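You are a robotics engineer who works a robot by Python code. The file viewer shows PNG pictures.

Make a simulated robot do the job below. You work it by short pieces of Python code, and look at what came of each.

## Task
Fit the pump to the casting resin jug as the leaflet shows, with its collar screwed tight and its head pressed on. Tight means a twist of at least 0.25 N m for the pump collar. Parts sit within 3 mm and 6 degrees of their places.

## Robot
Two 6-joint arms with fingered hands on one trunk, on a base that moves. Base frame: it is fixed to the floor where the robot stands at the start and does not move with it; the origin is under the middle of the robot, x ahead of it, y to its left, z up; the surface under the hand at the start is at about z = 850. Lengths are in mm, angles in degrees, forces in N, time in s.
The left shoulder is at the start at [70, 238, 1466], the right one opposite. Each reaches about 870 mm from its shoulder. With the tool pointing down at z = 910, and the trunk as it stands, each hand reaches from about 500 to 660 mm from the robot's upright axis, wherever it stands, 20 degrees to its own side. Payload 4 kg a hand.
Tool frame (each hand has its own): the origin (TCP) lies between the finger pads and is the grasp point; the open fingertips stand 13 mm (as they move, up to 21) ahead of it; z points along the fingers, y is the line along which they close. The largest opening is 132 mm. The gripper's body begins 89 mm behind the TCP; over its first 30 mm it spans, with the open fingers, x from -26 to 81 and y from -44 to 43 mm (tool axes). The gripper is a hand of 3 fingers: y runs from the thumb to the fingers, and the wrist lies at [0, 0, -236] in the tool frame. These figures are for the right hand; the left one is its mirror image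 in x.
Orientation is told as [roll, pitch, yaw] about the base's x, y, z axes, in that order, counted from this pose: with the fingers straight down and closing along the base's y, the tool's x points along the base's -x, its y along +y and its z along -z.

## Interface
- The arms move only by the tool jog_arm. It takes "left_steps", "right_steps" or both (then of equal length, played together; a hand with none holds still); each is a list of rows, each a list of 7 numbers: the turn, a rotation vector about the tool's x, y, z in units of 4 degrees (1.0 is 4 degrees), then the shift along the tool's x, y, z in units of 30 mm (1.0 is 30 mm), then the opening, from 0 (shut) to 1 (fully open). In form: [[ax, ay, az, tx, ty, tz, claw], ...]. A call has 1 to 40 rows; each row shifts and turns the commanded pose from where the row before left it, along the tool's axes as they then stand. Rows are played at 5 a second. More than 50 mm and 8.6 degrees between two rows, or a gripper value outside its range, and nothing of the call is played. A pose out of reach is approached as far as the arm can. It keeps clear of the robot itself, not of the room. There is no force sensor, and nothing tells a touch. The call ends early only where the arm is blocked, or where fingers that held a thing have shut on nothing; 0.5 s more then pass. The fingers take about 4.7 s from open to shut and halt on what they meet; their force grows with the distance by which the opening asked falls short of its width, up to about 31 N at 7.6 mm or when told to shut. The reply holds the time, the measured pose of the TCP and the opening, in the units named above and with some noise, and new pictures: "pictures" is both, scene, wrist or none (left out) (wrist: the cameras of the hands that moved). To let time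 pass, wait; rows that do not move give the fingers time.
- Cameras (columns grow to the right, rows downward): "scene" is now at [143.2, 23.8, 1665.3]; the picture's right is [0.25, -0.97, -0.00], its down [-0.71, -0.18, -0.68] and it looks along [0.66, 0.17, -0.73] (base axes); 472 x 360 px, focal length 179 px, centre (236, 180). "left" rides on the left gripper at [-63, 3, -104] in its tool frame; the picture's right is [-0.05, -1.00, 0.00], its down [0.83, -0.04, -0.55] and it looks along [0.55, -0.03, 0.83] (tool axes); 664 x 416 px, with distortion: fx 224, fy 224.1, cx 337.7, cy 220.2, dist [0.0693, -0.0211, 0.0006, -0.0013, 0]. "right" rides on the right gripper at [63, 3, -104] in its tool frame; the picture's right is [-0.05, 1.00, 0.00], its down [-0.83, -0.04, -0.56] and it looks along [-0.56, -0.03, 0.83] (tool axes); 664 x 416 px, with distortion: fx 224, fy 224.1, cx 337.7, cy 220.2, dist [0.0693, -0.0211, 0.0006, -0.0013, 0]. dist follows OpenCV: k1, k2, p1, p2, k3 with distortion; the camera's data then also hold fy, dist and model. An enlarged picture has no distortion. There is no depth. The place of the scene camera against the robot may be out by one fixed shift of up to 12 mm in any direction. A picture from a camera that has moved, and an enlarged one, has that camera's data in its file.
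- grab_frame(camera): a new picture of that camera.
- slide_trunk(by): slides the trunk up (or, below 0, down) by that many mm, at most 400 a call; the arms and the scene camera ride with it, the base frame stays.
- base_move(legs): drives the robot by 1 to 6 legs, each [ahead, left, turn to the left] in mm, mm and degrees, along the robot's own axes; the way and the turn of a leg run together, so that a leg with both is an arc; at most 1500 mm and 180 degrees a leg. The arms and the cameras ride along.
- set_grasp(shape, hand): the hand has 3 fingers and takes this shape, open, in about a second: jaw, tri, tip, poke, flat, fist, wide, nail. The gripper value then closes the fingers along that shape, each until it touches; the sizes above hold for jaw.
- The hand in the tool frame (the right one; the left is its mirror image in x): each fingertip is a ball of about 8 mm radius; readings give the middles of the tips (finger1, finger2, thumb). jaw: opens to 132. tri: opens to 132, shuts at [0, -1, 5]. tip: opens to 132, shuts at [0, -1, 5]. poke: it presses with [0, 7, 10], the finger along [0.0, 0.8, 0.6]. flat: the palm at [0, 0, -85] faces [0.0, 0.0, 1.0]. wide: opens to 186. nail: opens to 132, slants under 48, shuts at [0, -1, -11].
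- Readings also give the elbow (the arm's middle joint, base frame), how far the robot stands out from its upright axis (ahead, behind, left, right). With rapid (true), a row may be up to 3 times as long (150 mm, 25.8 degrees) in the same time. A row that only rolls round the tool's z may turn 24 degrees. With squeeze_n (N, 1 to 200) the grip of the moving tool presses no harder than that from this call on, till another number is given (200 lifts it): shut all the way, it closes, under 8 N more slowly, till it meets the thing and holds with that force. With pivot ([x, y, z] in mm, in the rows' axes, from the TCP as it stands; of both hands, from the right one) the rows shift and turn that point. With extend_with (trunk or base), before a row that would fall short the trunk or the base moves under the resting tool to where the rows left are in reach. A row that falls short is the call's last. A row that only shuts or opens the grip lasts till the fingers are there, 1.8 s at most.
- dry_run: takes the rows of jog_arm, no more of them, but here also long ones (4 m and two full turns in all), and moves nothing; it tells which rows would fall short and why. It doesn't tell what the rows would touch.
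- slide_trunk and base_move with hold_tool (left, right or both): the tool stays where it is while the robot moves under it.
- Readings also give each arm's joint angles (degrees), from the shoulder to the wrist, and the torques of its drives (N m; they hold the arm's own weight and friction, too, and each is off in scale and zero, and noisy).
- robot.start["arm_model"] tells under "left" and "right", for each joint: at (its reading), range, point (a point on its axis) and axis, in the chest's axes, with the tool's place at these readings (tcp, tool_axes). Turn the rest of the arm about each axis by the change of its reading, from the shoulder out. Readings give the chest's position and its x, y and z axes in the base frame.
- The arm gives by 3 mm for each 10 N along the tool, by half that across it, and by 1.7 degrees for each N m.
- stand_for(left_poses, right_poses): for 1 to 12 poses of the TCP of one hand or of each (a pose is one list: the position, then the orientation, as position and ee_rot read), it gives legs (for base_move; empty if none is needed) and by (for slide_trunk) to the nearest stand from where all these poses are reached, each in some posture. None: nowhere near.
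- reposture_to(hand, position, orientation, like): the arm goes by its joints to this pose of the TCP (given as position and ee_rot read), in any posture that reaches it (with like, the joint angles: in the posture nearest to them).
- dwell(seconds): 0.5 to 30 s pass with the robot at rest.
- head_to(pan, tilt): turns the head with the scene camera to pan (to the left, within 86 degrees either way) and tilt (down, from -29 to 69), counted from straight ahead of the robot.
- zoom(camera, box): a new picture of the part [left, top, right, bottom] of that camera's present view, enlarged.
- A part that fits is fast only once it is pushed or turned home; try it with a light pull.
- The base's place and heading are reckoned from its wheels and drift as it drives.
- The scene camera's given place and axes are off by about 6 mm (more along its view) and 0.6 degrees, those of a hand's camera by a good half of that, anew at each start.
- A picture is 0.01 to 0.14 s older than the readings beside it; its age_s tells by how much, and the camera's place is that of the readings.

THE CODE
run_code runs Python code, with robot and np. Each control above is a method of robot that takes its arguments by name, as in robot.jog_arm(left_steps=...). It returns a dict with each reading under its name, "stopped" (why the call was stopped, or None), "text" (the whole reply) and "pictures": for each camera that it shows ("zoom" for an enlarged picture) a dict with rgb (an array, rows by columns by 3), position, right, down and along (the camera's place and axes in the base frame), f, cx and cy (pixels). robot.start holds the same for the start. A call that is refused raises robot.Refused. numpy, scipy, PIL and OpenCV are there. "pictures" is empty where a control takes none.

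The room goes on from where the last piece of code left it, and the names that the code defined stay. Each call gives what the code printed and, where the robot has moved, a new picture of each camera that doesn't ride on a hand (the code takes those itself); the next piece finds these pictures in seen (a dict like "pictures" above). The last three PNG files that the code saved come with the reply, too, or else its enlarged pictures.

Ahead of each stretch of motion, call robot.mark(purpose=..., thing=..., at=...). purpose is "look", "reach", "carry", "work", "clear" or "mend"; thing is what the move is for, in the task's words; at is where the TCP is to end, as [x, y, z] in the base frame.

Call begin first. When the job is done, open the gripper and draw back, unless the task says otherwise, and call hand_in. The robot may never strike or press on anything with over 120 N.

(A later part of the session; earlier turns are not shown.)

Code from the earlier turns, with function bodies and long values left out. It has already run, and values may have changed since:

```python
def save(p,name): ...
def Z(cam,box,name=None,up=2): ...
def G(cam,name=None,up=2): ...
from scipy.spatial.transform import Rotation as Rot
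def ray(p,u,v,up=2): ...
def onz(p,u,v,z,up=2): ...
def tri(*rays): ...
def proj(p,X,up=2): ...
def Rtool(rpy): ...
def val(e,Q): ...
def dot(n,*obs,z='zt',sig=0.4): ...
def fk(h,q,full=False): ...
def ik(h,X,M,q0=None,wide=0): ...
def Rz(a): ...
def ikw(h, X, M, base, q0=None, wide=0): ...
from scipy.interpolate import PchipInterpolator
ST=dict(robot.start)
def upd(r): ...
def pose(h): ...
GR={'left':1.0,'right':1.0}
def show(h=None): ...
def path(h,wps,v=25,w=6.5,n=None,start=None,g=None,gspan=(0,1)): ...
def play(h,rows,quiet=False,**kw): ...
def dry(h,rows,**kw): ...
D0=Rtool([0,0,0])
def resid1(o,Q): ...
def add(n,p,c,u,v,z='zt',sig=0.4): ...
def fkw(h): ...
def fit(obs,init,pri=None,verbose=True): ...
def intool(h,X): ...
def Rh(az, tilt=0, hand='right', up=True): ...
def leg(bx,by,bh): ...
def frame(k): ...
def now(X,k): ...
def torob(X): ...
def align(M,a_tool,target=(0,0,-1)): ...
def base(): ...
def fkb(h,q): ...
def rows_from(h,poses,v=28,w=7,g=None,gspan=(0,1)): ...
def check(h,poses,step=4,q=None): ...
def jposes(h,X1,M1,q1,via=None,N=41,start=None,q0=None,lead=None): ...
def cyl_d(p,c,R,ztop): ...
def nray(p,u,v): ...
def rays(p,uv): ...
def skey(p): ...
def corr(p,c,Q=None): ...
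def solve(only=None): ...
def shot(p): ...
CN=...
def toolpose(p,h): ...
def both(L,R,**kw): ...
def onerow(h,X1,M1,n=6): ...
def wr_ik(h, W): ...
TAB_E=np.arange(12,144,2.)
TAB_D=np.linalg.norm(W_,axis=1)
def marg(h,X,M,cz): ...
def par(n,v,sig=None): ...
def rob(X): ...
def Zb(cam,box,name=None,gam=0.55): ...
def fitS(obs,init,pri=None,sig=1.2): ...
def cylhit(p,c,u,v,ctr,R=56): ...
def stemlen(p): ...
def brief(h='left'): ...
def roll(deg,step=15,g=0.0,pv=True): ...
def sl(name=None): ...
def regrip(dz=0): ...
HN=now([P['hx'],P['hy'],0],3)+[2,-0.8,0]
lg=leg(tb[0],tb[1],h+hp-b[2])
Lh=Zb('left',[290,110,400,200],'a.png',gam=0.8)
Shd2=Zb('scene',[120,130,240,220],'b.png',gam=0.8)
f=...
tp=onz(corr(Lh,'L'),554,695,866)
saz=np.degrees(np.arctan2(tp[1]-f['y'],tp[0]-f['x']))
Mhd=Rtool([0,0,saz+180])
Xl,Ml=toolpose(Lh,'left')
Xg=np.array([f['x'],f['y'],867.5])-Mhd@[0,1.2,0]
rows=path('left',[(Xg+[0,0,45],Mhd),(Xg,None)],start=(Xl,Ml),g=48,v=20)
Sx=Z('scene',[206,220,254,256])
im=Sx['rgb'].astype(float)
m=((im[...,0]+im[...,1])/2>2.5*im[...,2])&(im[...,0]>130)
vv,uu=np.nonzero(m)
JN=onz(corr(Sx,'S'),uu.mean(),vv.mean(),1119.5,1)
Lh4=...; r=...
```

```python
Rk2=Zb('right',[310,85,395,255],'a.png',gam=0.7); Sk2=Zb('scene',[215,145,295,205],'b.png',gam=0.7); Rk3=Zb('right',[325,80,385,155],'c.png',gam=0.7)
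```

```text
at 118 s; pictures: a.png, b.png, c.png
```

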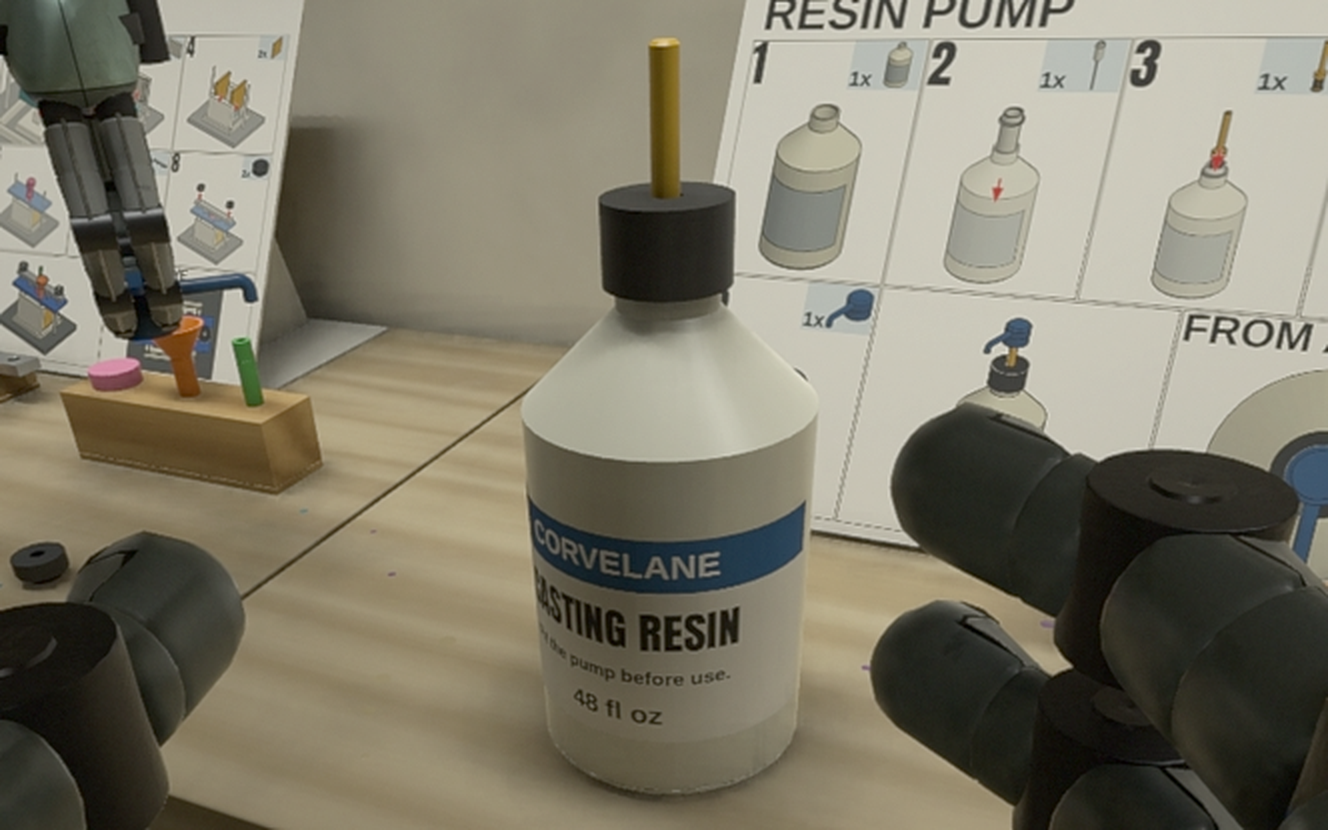

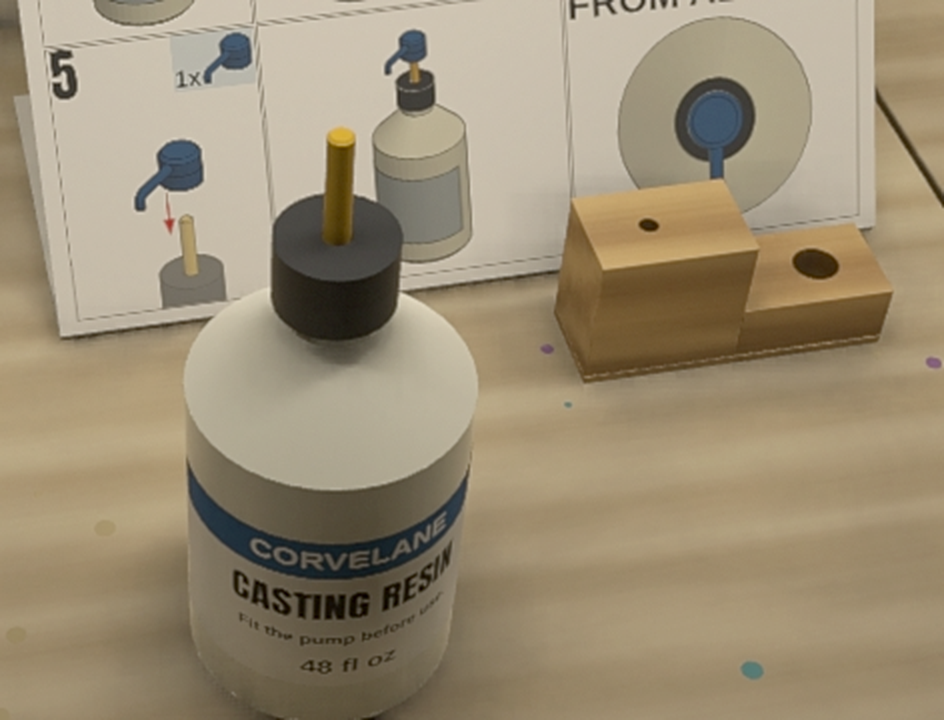

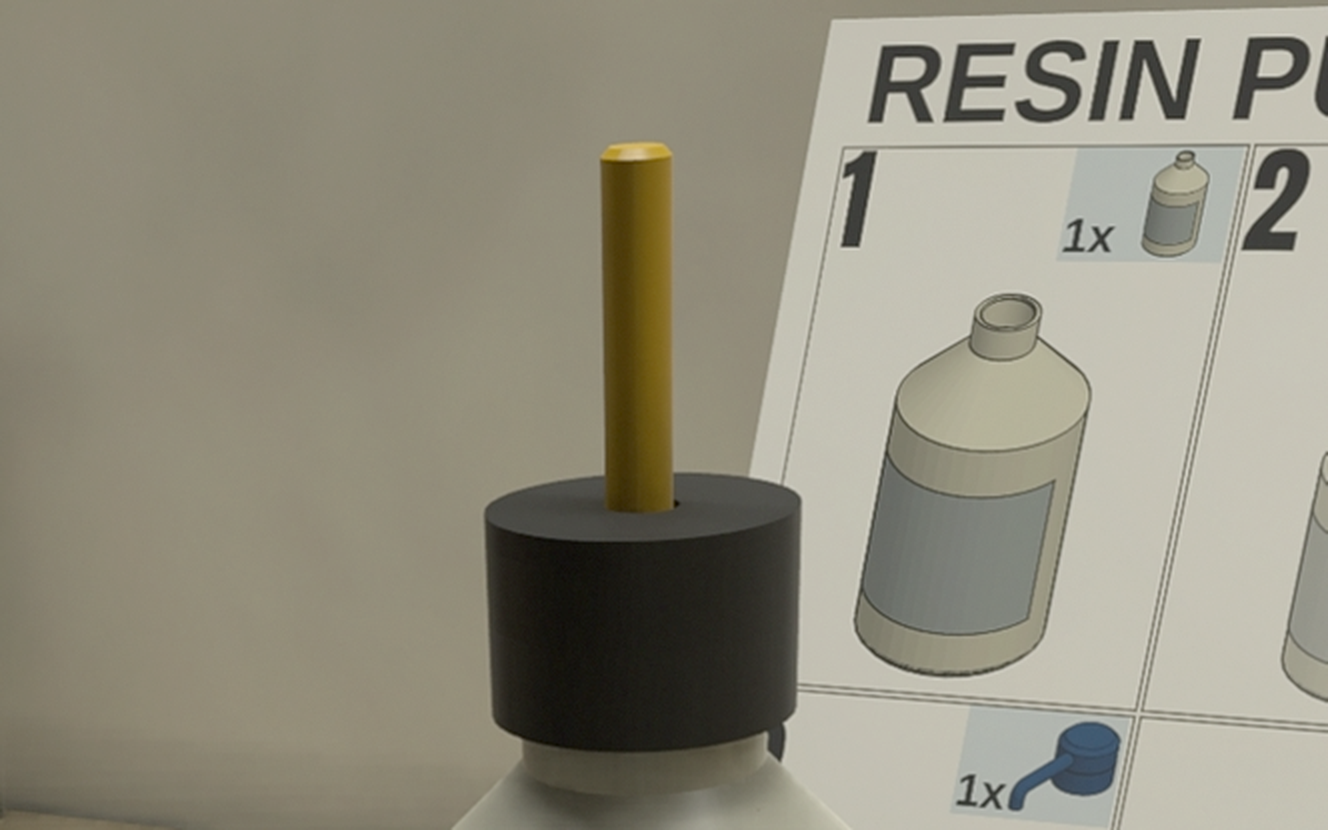

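```python
obs=[('pt',Rk3,'R',[(636,147)],('ux','uy','uz'),0.2),('pt',Sk2,'S',[(341,135)],('ux','uy','uz'),0.4),
('circ',Rk3,'R',[(484,514),(802,500),(630,542),(700,473)],('qx','qy','qz','cr'),0.2),('circ',Sk2,'S',[(272,238),(403,236),(337,280)],('qx','qy','qz','cr'),0.4)]
f=fitS(obs,dict(ux=482,uy=-15,uz=1119,qx=482,qy=-15,qz=1071))
jc=np.array([f['qx'],f['qy']])
a=[cylhit(Rk2,'R',574,698,jc)[0],cylhit(Rk2,'R',662,718,jc)[0]]; a2=[cylhit(Sk2,'S',233,583,jc)[0],cylhit(Sk2,'S',451,556,jc)[0]]; a3=[cylhit(Sk2,'S',301,666,jc)[0],cylhit(Sk2,'S',395,655,jc)[0]]
print(np.mean(a),np.mean(a2),np.mean(a3))
A,B=onz(corr(Sk2,'S'),584,382,850),onz(corr(Sk2,'S'),878,341,850); print('block normal',np.degrees(np.arctan2(*(B-A)[1::-1]))+270)
LTh=dict(Lh4); LTh['position']=Rtool([0,0,0])@CN['left'][0]; LTh['right'],LTh['down'],LTh['along']=(Rtool([0,0,0])@CN['left'][1]).T
fh=fit([('circ',LTh,'L',[(517,372),(851,372),(684,231)],('x','y','z',16.0),0.15),('circ',LTh,'L',[(544,392),(822,392),(683,278),(682,510)],('x','y','z+3',13.05),0.15),('circ',LTh,'L',[(692,133),(620,155),(790,178)],('x2','y2','z-22.5',16.0),0.15)],dict(x=0,y=0,z=3,x2=0,y2=0))
tp=onz(corr(LTh,'L'),656,730,fh['z']-5); sp=np.degrees(np.arctan2(tp[1]-fh['y'],tp[0]-fh['x']))%360; print('spout az at yaw 0',sp)
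def ypath(h,pts,yaw1,n,g=None):
    X0,M0=pose(h); Xs=np.array([X0]+pts); S=np.r_[0,np.cumsum(np.linalg.norm(np.diff(Xs,axis=0),axis=1))]; F=PchipInterpolator(S/S[-1],Xs)
    wt=np.minimum(np.minimum(np.arange(1,n+1),np.arange(n,0,-1))/2,1); u=np.minimum(np.cumsum(wt)/wt.sum(),1); rows=[];Xp,Mp=X0,M0
    for t in u:
        X=F(t);M=Rz(yaw1*t)@M0
        rows.append([float(x) for x in [*(np.degrees(Rot.from_matrix(Mp.T@M).as_rotvec())/4),*(Mp.T@(X-Xp)/30),GR[h]]]); Xp,Mp=X,M
    return rows
lab=np.mean([np.mean(a),np.mean(a2),np.mean(a3)]); dy=(lab-sp-ST['left_ee_rot'][2])%360; print(lab,dy)
X1=np.array([f['ux'],f['uy'],1150.]); X=pose('left')[0]
rows=ypath('left',[np.array([478,170,1085.]),np.array([486,55,1146.]),X1],dy,28); r=dry('left',rows)
print(marg('left',Rz(base()[2]).T@(X1-[base()[0],base()[1],0]),D0,1383))
if 'every row' in r['text'] and 205<dy<230:
    robot.mark(purpose='carry',thing='pump head',at=[float(X1[0]),float(X1[1]),1125])
    play('left',rows)
    Lh5=Zb('left',[290,110,400,240],'a.png',gam=0.7); Sk3=Zb('scene',[226,140,262,168],'b.png'); Rk4=Zb('right',[325,60,385,135],'c.png')
```

```text
ux=480.22±1.58; uy=-16.89±1.06; uz=1119.70±1.11; qx=481.01±1.52; qy=-16.87±1.02; qz=1073.04±1.18; _s1581_m2692_11572a=0.23±1.07; _s1581_m2692_11572b=0.61±0.99; _s1581_m2692_11572c=-0.06±1.05; _sm737_m320_15825a=-0.23±1.07; _sm737_m320_15825b=-0.61±0.99; _sm737_m320_15825c=0.06±1.05 res [-0.3   0.25  0.48 -0.6   0.56  0.32  0.18 -0.08 -0.48 -0.17 -0.61  0.19
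  0.51 -0.05 -0.19 -0.51  0.05]
194.24310531281486 193.28706753599727 193.76514086015416
block normal 195.68685955527968
x=-1.78±0.26; y=0.91±0.08; z=4.18±0.45; x2=-1.33±0.19; y2=0.10±0.19 res [-0.12  0.96  0.15  0.92 -0.17 -1.02 -0.81  2.54 -1.79 -1.23]
spout az at yaw 0 179.9610518162838
193.76510456965545 218.90405275337164
28 every row is in reach
left fingertips at the last pose, as now bent (base frame): [[487.0, 4.0, 1144.0], [463.0, -2.0, 1144.0], [484.0, -37.0, 1146.0]]
(np.float64(5.618400757310489), (73, np.float64(-10.5), 33, 107))
left [480.8, -18.0, 1150.0] [-0.1, 0.3, 13.7] gap 25.2 tips [[-11.7, 17.6, 5.0], [12.2, 17.4, 5.2], [0.2, -21.0, 3.2]] 
   q [71.9, -10.4, 0.0, 36.7, -3.2, -108.8, 122.0] tau [20.42, -0.64, -0.65, 6.45, 0.08, -0.08, 0.03]
t 124.3 stopped None base [-219.1, -32.8, -9.5] chest [-213.0, -34.1, 1384.0]
at 124 s; pictures: scene, a.png, b.png, c.png
```

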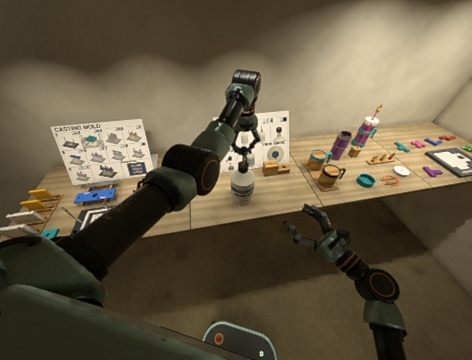

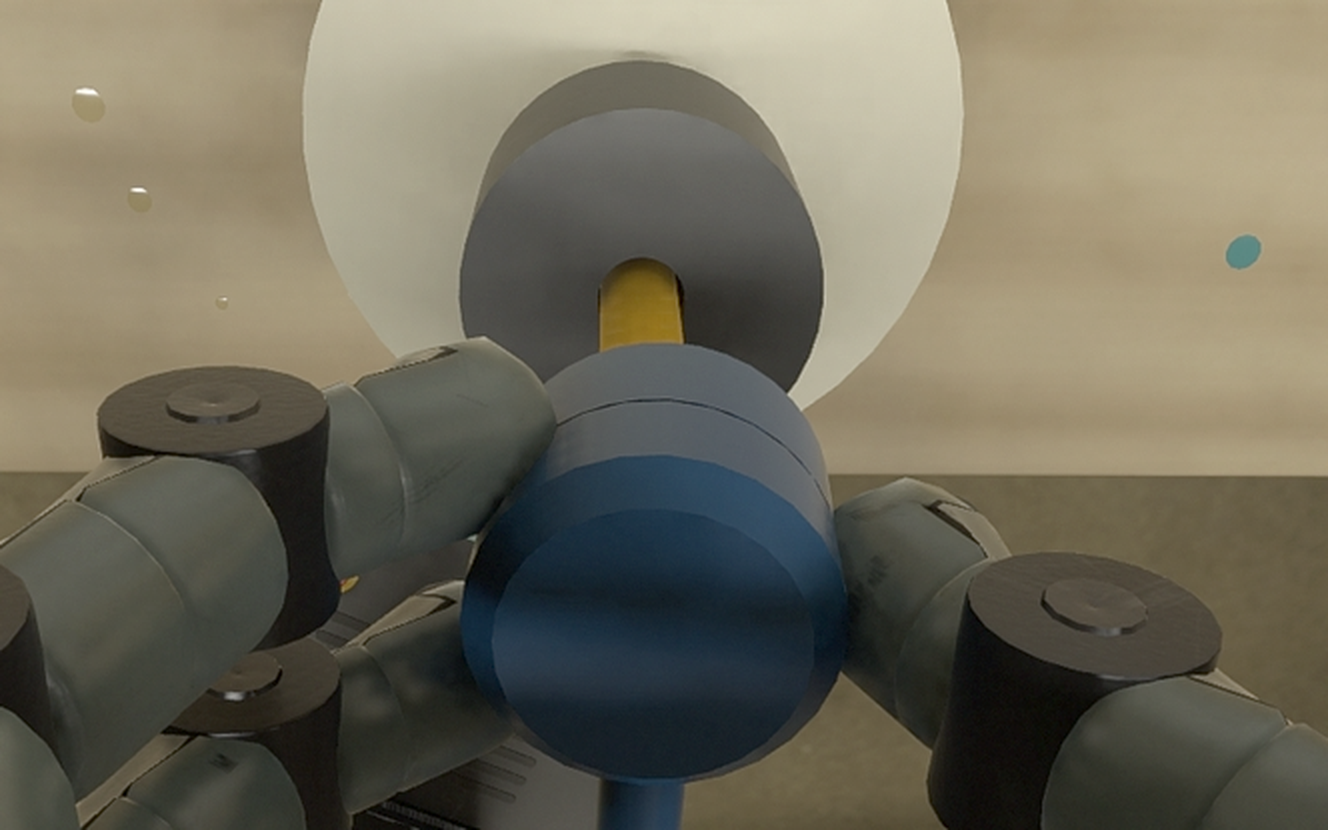

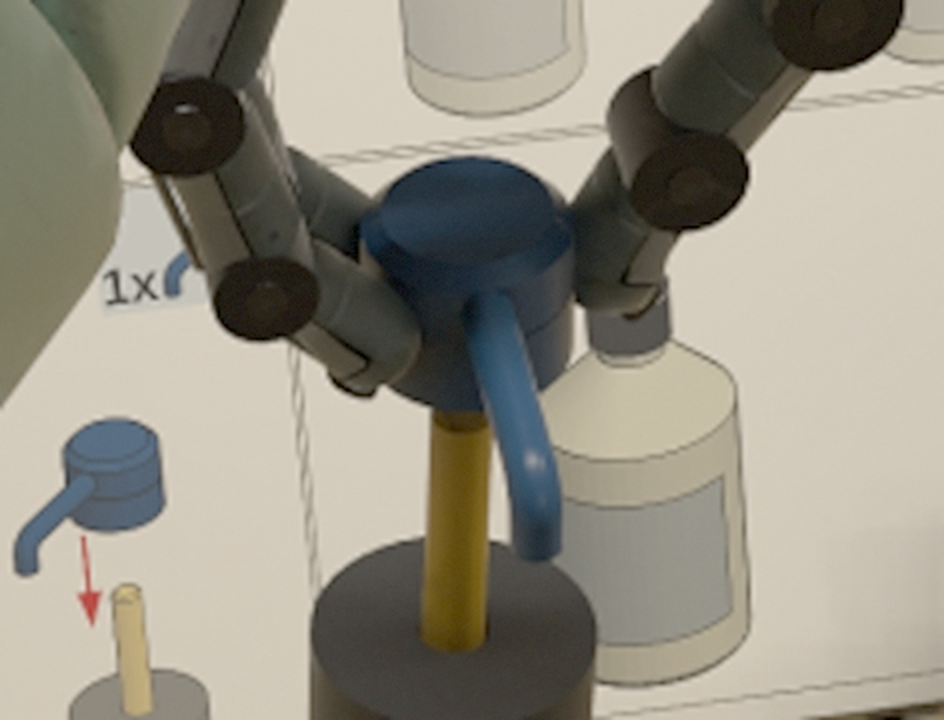

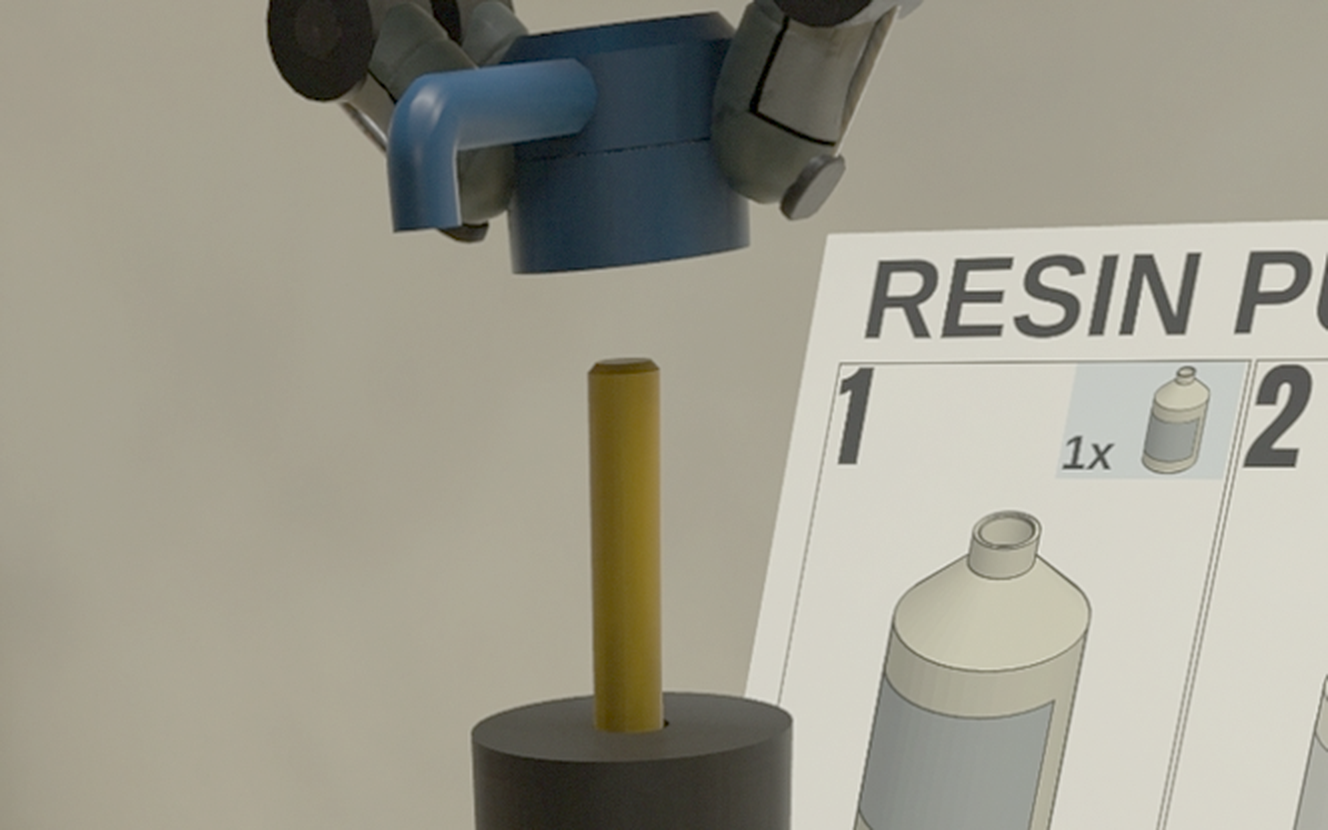

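```python
_r2=resid1
def resid1(o,Q):
    kind,p,c,uv,e,sig=o
    if kind!='tc': return _r2(o,Q)
    q=corr(p,c,Q); x,y,z,tx,ty,hh,r=[val(k,Q) for k in e]; O,D=rays(q,uv)
    a=np.array([tx/100,ty/100,1.]);a/=np.linalg.norm(a); u=np.cross([0,1.,0],a);u/=np.linalg.norm(u);v=np.cross(a,u)
    th=np.linspace(0,2*np.pi,361); C=np.array([x,y,z])+a*hh+r*(np.outer(np.cos(th),u)+np.outer(np.sin(th),v))-O; out=[]
    for d in D:
        W=C-np.outer(C@d,d); i=np.argmin(np.linalg.norm((W[1:]+W[:-1])/2,axis=1)); s=W[i+1]-W[i]
        out.append(np.cross(s/np.linalg.norm(s),W[i])@d)
    return np.array(out)/sig
Hd=('bx','by','bz','tx_','ty_')
obs=[('tc',Lh5,'L',[(461,620),(847,617),(654,455),(540,488),(770,490)],(*Hd,'hh1',16.0),0.15),
('tc',Lh5,'L',[(492,642),(813,640),(652,509),(652,778)],(*Hd,'hh1+3.1',13.03),0.15),
('tc',Lh5,'L',[(662,342),(570,369),(770,381)],(*Hd,0,16.0),0.15),
('sil',Rk4,'R',[(513,270),(750,243)],('bx','by',16.0),0.15),
('tc',Rk4,'R',[(560,272),(630,266),(700,256)],(*Hd,0,16.0),0.15),('tc',Rk4,'R',[(560,29),(620,21),(690,13)],(*Hd,'hh1+3.1',13.03),0.2),
('tc',Sk3,'S',[(359,234),(577,231)],(*Hd,'hh1',16.0),0.25),('tc',Sk3,'S',[(380,218),(557,214),(468,157),(468,275)],(*Hd,'hh1+3.1',13.03),0.25),('tc',Sk3,'S',[(460,411),(410,399),(560,370)],(*Hd,0,16.0),0.25),
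('pt',Rk4,'R',[(624,361)],('ux','uy','uz'),0.15),('sil',Rk4,'R',[(588,380),(660,378)],('ux','uy','sr'),0.15),('sil',Sk3,'S',[(429,435),(491,435)],('ux','uy','sr'),0.2),
('circ',Sk3,'S',[(460,432)],('ux','uy','uz-1.2','sr'),0.25),
('circ',Lh5,'L',[(459,285),(823,283),(641,108),(510,160),(770,158)],('qx','qy','qz','cr'),0.15),
('circ',Rk4,'R',[(471,735),(792,719),(620,761),(690,692)],('qx','qy','qz','cr'),0.15),('circ',Sk3,'S',[(311,635),(597,632),(400,546)],('qx','qy','qz','cr'),0.25)]
f=fitS(obs,dict(bx=480,by=-17,bz=1131,tx_=0,ty_=0,hh1=23,ux=480,uy=-17,uz=1119,qx=481,qy=-17,qz=1072),sig=1.5)
```

```text
bx=481.47±1.03; by=-16.63±0.90; bz=1131.82±0.96; tx_=-5.74±0.56; ty_=3.29±0.60; hh1=22.17±0.19; ux=480.82±1.06; uy=-15.84±0.91; uz=1119.28±0.97; qx=480.81±1.03; qy=-16.28±0.89; qz=1072.35±0.98; _s5431_24_12528a=-0.62±1.04; _s5431_24_12528b=-0.29±0.90; _s5431_24_12528c=0.48±0.96; _s1582_m2705_11568a=0.82±1.04; _s1582_m2705_11568b=0.16±0.97; _s1582_m2705_11568c=-0.46±0.94; _sm727_m335_15824a=-0.20±1.19; _sm727_m335_15824b=0.12±0.89; _sm727_m335_15824c=-0.02±1.11 res [ 0.01  0.7  -1.55 -0.09 -0.39 -0.34  0.66 -1.73 -0.66  0.33  2.78  1.09
 -1.63 -0.39 -0.39 -0.8  -1.41 -1.34 -1.1  -0.71 -1.26 -1.1  -0.37 -0.9
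  0.18 -2.01  0.83  1.07  2.02  0.05 -0.51  0.19 -0.41 -0.89 -0.22 -1.09
 -0.17  1.18 -0.84  1.43  0.73  0.98  0.25 -0.61  0.28 -0.18 -0.72 -1.75
 -0.42 -0.19  0.32  0.55  0.11 -0.3  -0.13  0.08 -0.02]
at 124 s; pictures: none, as the robot has not moved
```

```python
Xl,Ml=toolpose(Lh5,'left'); k=skey(Lh5); Xl=Xl+[f[k+c] for c in 'abc']
botT=Ml.T@(np.array([f['bx'],f['by'],f['bz']])-Xl); axT=Ml.T@-np.array([f['tx_']/100,f['ty_']/100,1]); print(botT,axT)
M1=align(Ml,axT); X1=np.array([f['ux'],f['uy'],f['uz']+3.5])-M1@botT
play('left',path('left',[(X1,M1)],start=(Xl,Ml),n=3))
Lh6=Zb('left',[290,110,400,240],'a.png',gam=0.7); Sk4=Zb('scene',[226,140,262,168],'b.png'); Rk5=Zb('right',[325,60,385,135],'c.png')
```

```text
[ 0.31  0.06 17.68] [-0.05 -0.04  1.  ]
left [481.9, -16.3, 1141.4] [2.8, 3.0, 13.8] gap 25.2 tips [[-11.7, 17.6, 5.0], [12.2, 17.4, 5.2], [0.2, -21.0, 3.2]] 
   q [81.9, -10.3, 0.0, 15.2, -2.2, -101.0, 123.0] tau [20.77, -0.6, -0.34, 6.53, 0.11, 0.0, -0.01]
t 125.4 stopped None base [-219.1, -32.8, -9.5] chest [-213.1, -34.2, 1384.0]
at 125 s; pictures: scene, a.png, b.png, c.png
```

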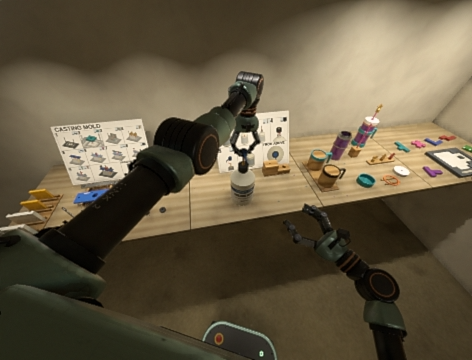

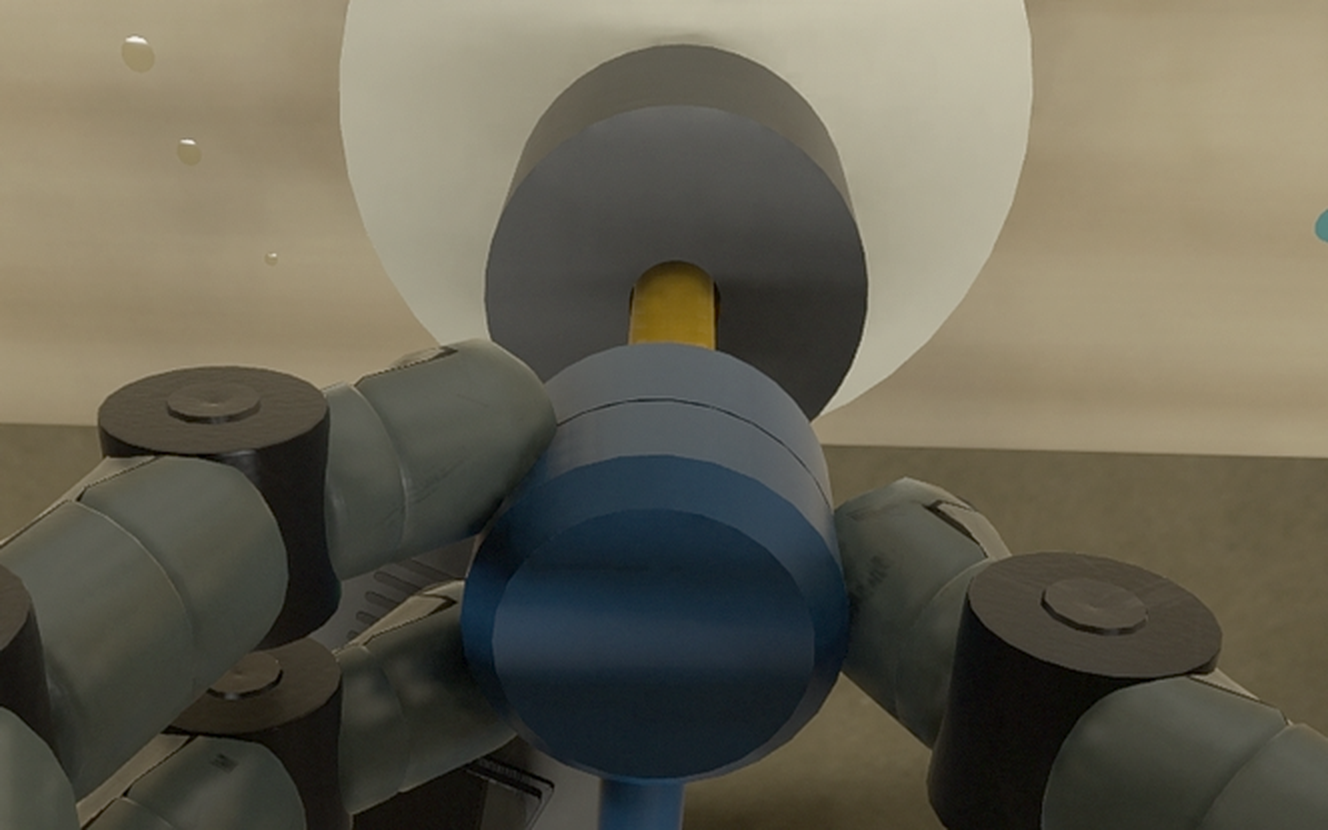

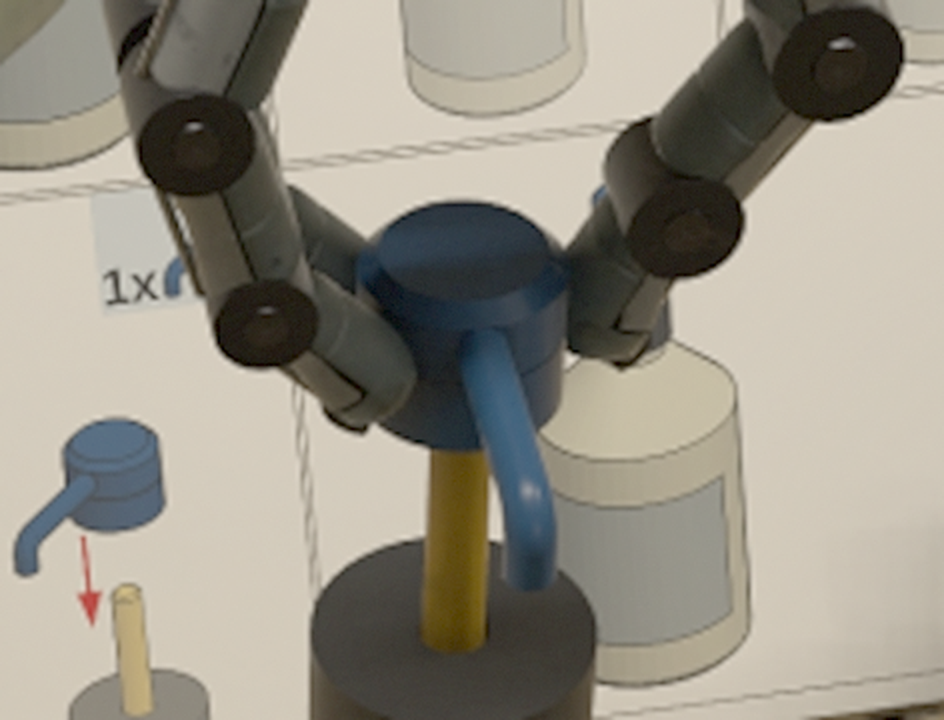

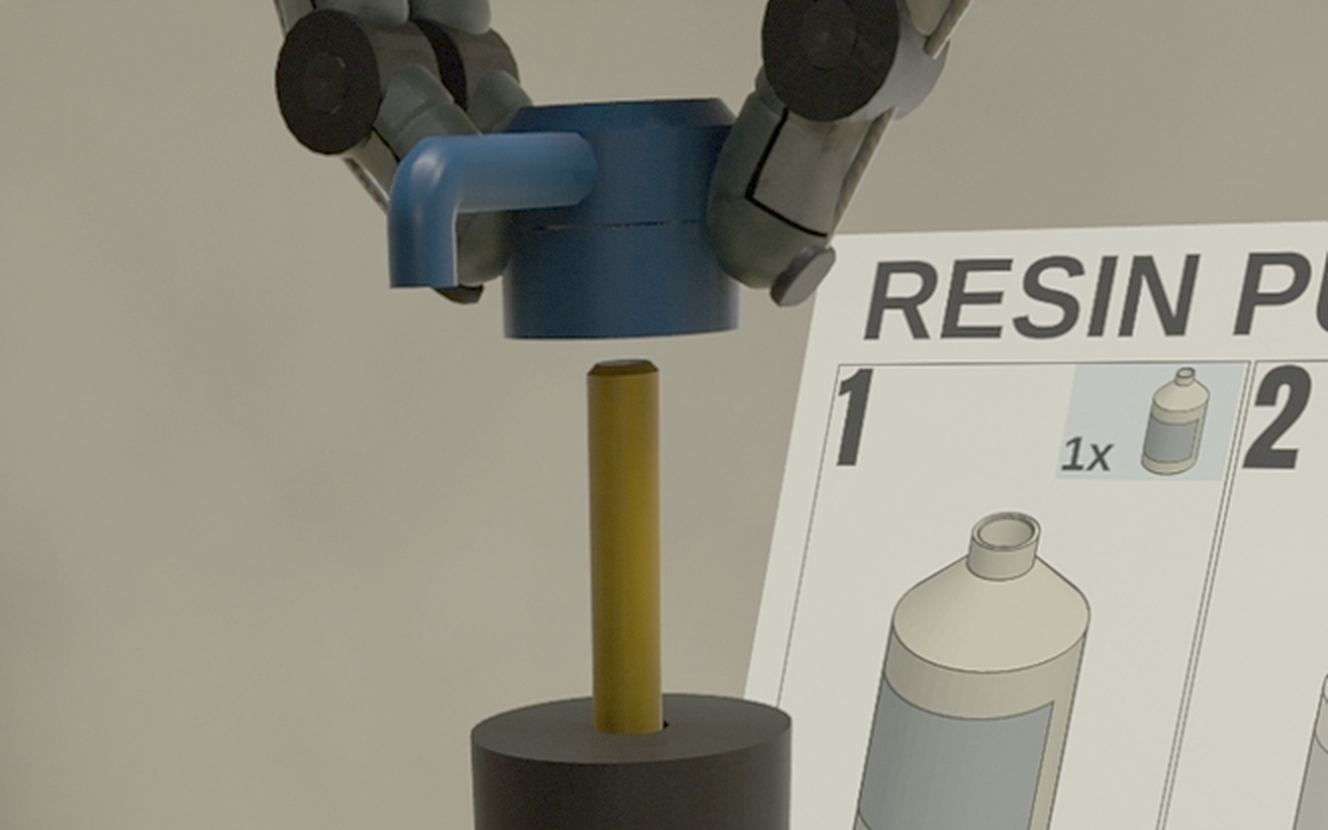

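```python
X,M=pose('left'); print(TAB_E[:6],TAB_D[:6])
r=dry('left',path('left',[(X+[0,0,-28],None)],n=8))
robot.mark(purpose='work',thing='pump head',at=(X+[0,0,-17]).tolist())
if 'every row' in r['text']:
    play('left',path('left',[(X+[0,0,-16],None)],n=6))
    Sk5=Zb('scene',[226,140,262,168],'b.png'); Rk6=Zb('right',[325,60,385,135],'c.png')
```

```text
[12. 14. 16. 18. 20. 22.] [638.83 638.61 638.2  637.59 636.79 635.79]
8 every row is in reach
left fingertips at the last pose, as now bent (base frame): [[487.0, 4.0, 1107.0], [464.0, -2.0, 1108.0], [485.0, -37.0, 1108.0]]
left [479.6, -17.4, 1129.0] [2.6, 2.5, 13.8] gap 25.4 tips [[-12.4, 17.9, 5.0], [12.2, 17.4, 5.2], [0.2, -21.0, 3.2]] 
   q [82.6, -10.4, 0.0, 11.6, -2.1, -97.7, 123.2] tau [16.14, -1.51, -0.64, 3.47, 0.22, 0.15, -0.03]
t 126.9 stopped None base [-219.1, -32.8, -9.5] chest [-216.4, -34.4, 1383.1]
at 127 s; pictures: scene, b.png, c.png
```

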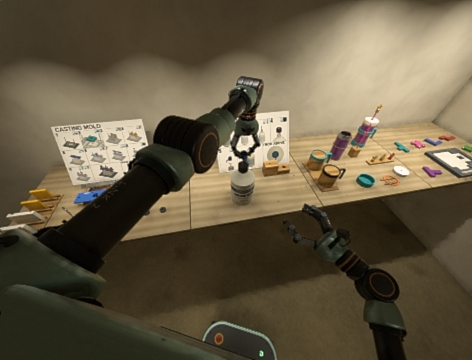

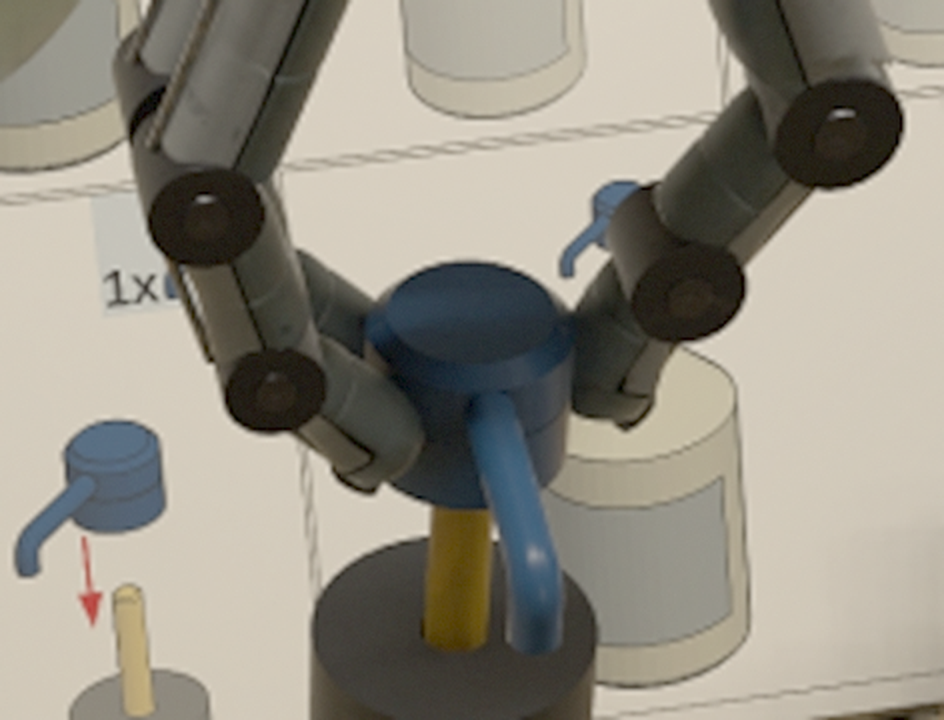

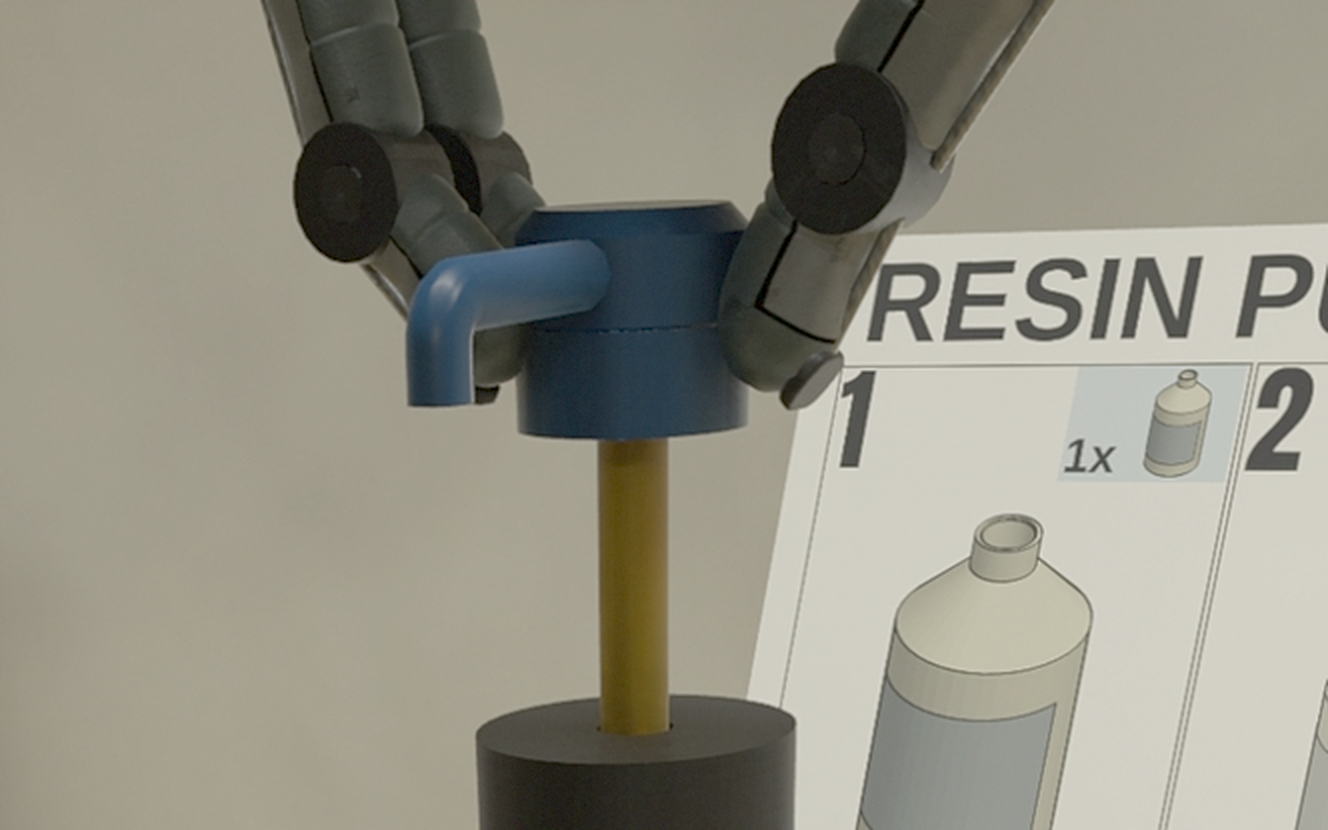

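```python
def bare(p):
    im=p['rgb'].astype(float)[:,308:324].mean(1); m=(im[:,0]>1.8*im[:,2])&(im[:,0]>im[:,1]); v=np.nonzero(m)[0]; v=v[v>150]
    c=corr(p,'R'); out=[]
    for vv,rr in ((v.min()-0.5,16),(v.max()+0.5,5)):
        o,d=ray(c,316,vv,1); L=np.linalg.norm(np.array([480.8,-16])-o[:2])-rr; out.append((o+d*L/np.linalg.norm(d[:2]))[2])
    return round(out[0]-out[1],1),np.round(out,1)
print(bare(Rk6))
for i in range(2):
    X,M=pose('left'); play('left',path('left',[(X+[0,0,-5],None)],n=2),quiet=True); brief()
    Rk7=Zb('right',[325,60,385,135],'ab'[i]+'.png'); F=(20.6-ST['left_joint torques'][0])/0.62; print(bare(Rk7),'F',F,(6.5-ST['left_joint torques'][3])/0.315)
    if ST['stopped'] or F>25: break
```

```text
(np.float64(43.7), array([1112.4, 1068.7]))
127.8 [481.0, -18.6, 1124.2] [2.6, 2.5, 13.8] q6 123.2 tau [15.68, -0.62, -1.02, 3.15, 0.21, 0.15, 0.04] gap 25.3 None
(np.float64(37.1), array([1108.2, 1071.1])) F 7.935483870967745 10.634920634920634
128.6 [482.1, -17.3, 1123.5] [2.5, 2.3, 13.7] q6 123.2 tau [11.8, -1.04, -0.3, 1.82, 0.32, 0.08, -0.07] gap 25.4 None
(np.float64(35.0), array([1106.8, 1071.9])) F 14.193548387096776 14.857142857142856
at 129 s; pictures: scene, a.png, b.png
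```

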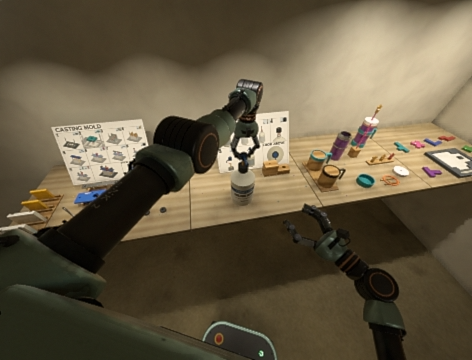

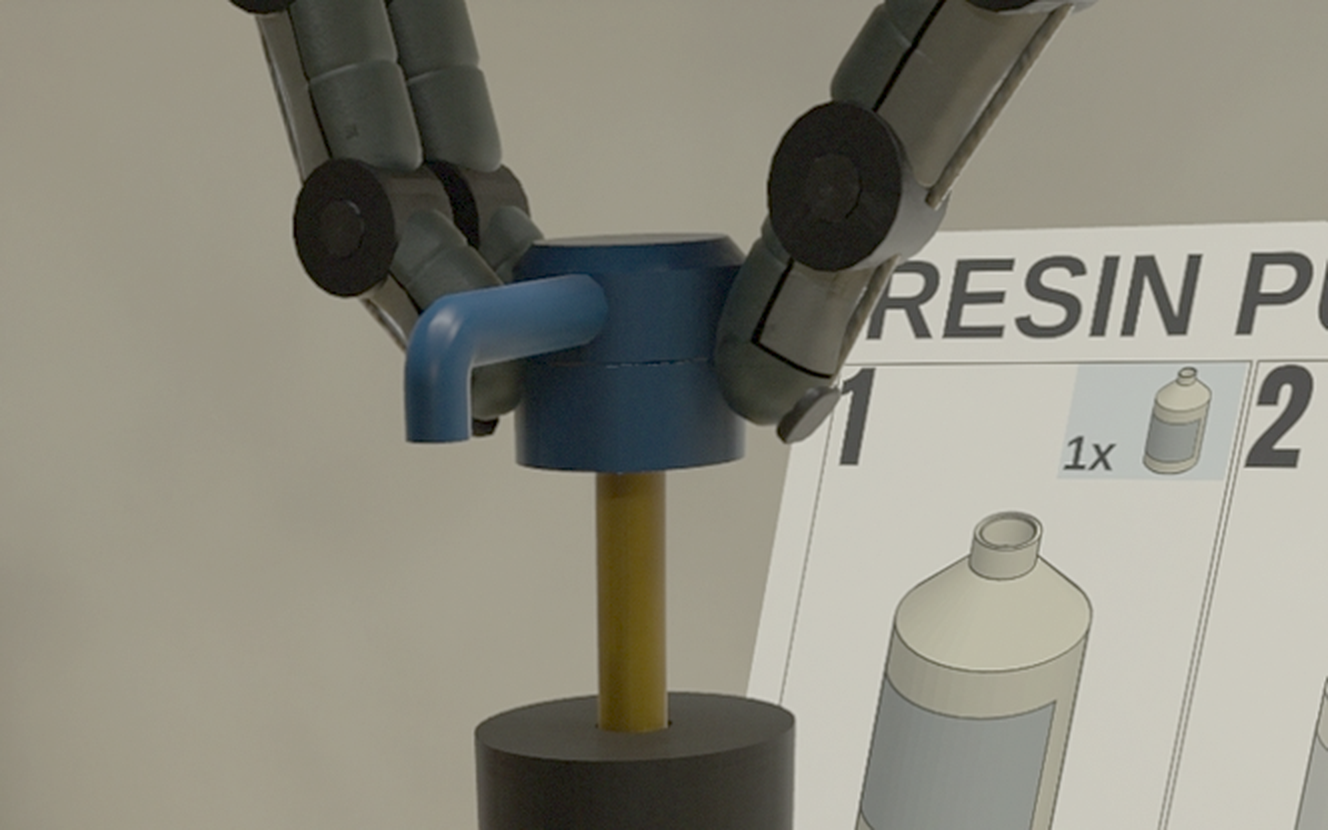

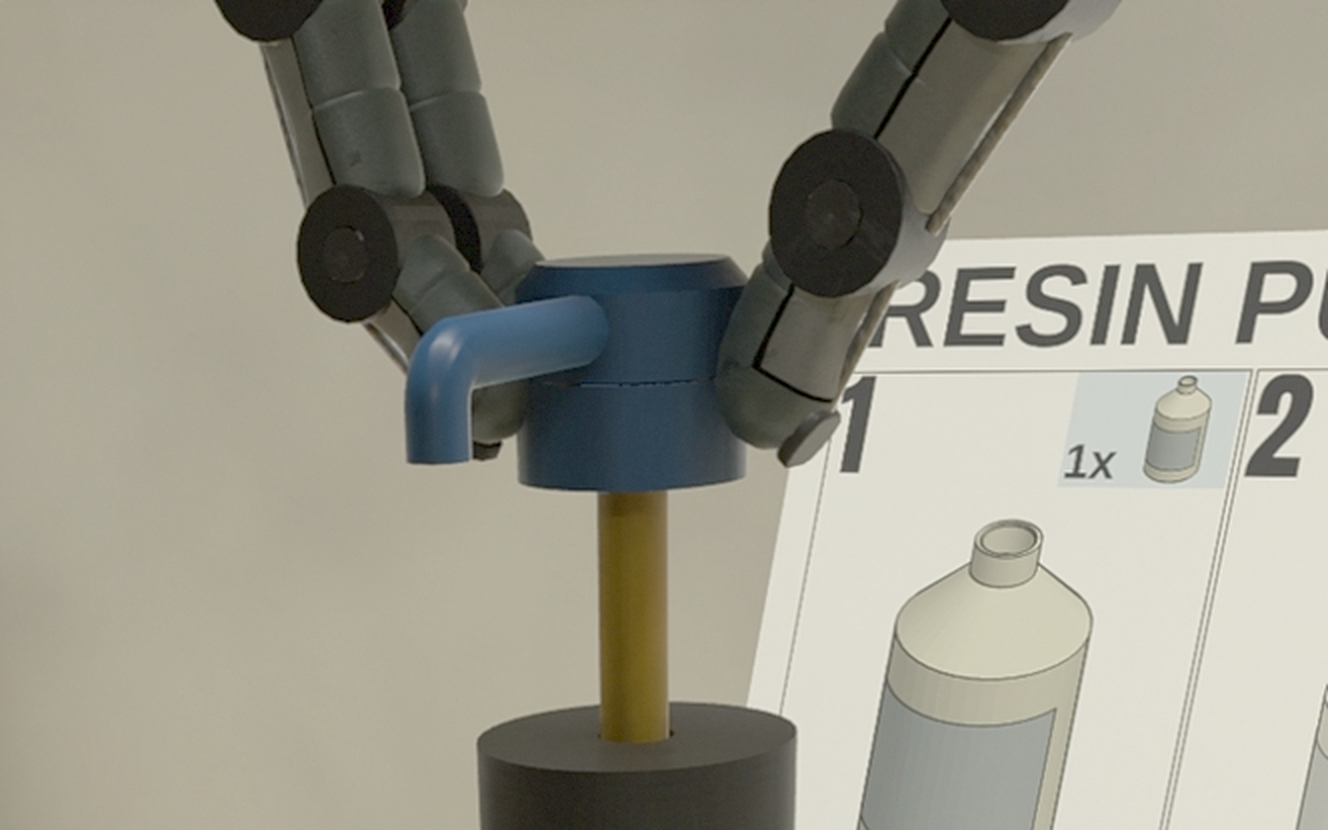

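```python
def F_(): return round((20.6-ST['left_joint torques'][0])/0.62,1),round((6.5-ST['left_joint torques'][3])/0.315,1)
X,M=pose('left'); rows=path('left',[(X+[0,0,-7],None)],n=3); r=dry('left',rows)
play('left',rows,quiet=True); brief(); print(F_(),ST['left_joint angles'])
Rk8=Zb('right',[325,60,385,135],'a.png'); print(bare(Rk8))
Lh7=Zb('left',[290,110,400,240],'b.png',gam=0.7)
Rleaf=Zb('right',[400,140,450,185],'c.png')
```

```text
3 every row is in reach
left fingertips at the last pose, as now bent (base frame): [[487.0, 3.0, 1103.0], [464.0, -2.0, 1105.0], [485.0, -37.0, 1103.0]]
129.5 [481.1, -17.4, 1121.9] [2.3, 1.9, 13.7] q6 123.2 tau [4.77, -1.38, -0.73, -1.03, 0.22, 0.03, 0.01] gap 26.6 None
(25.5, 23.9) [82.0, -10.3, 0.0, 10.9, -2.2, -96.0, 123.2]
(np.float64(38.2), array([1106.7, 1068.5]))
at 129 s; pictures: scene, a.png, b.png, c.png
```

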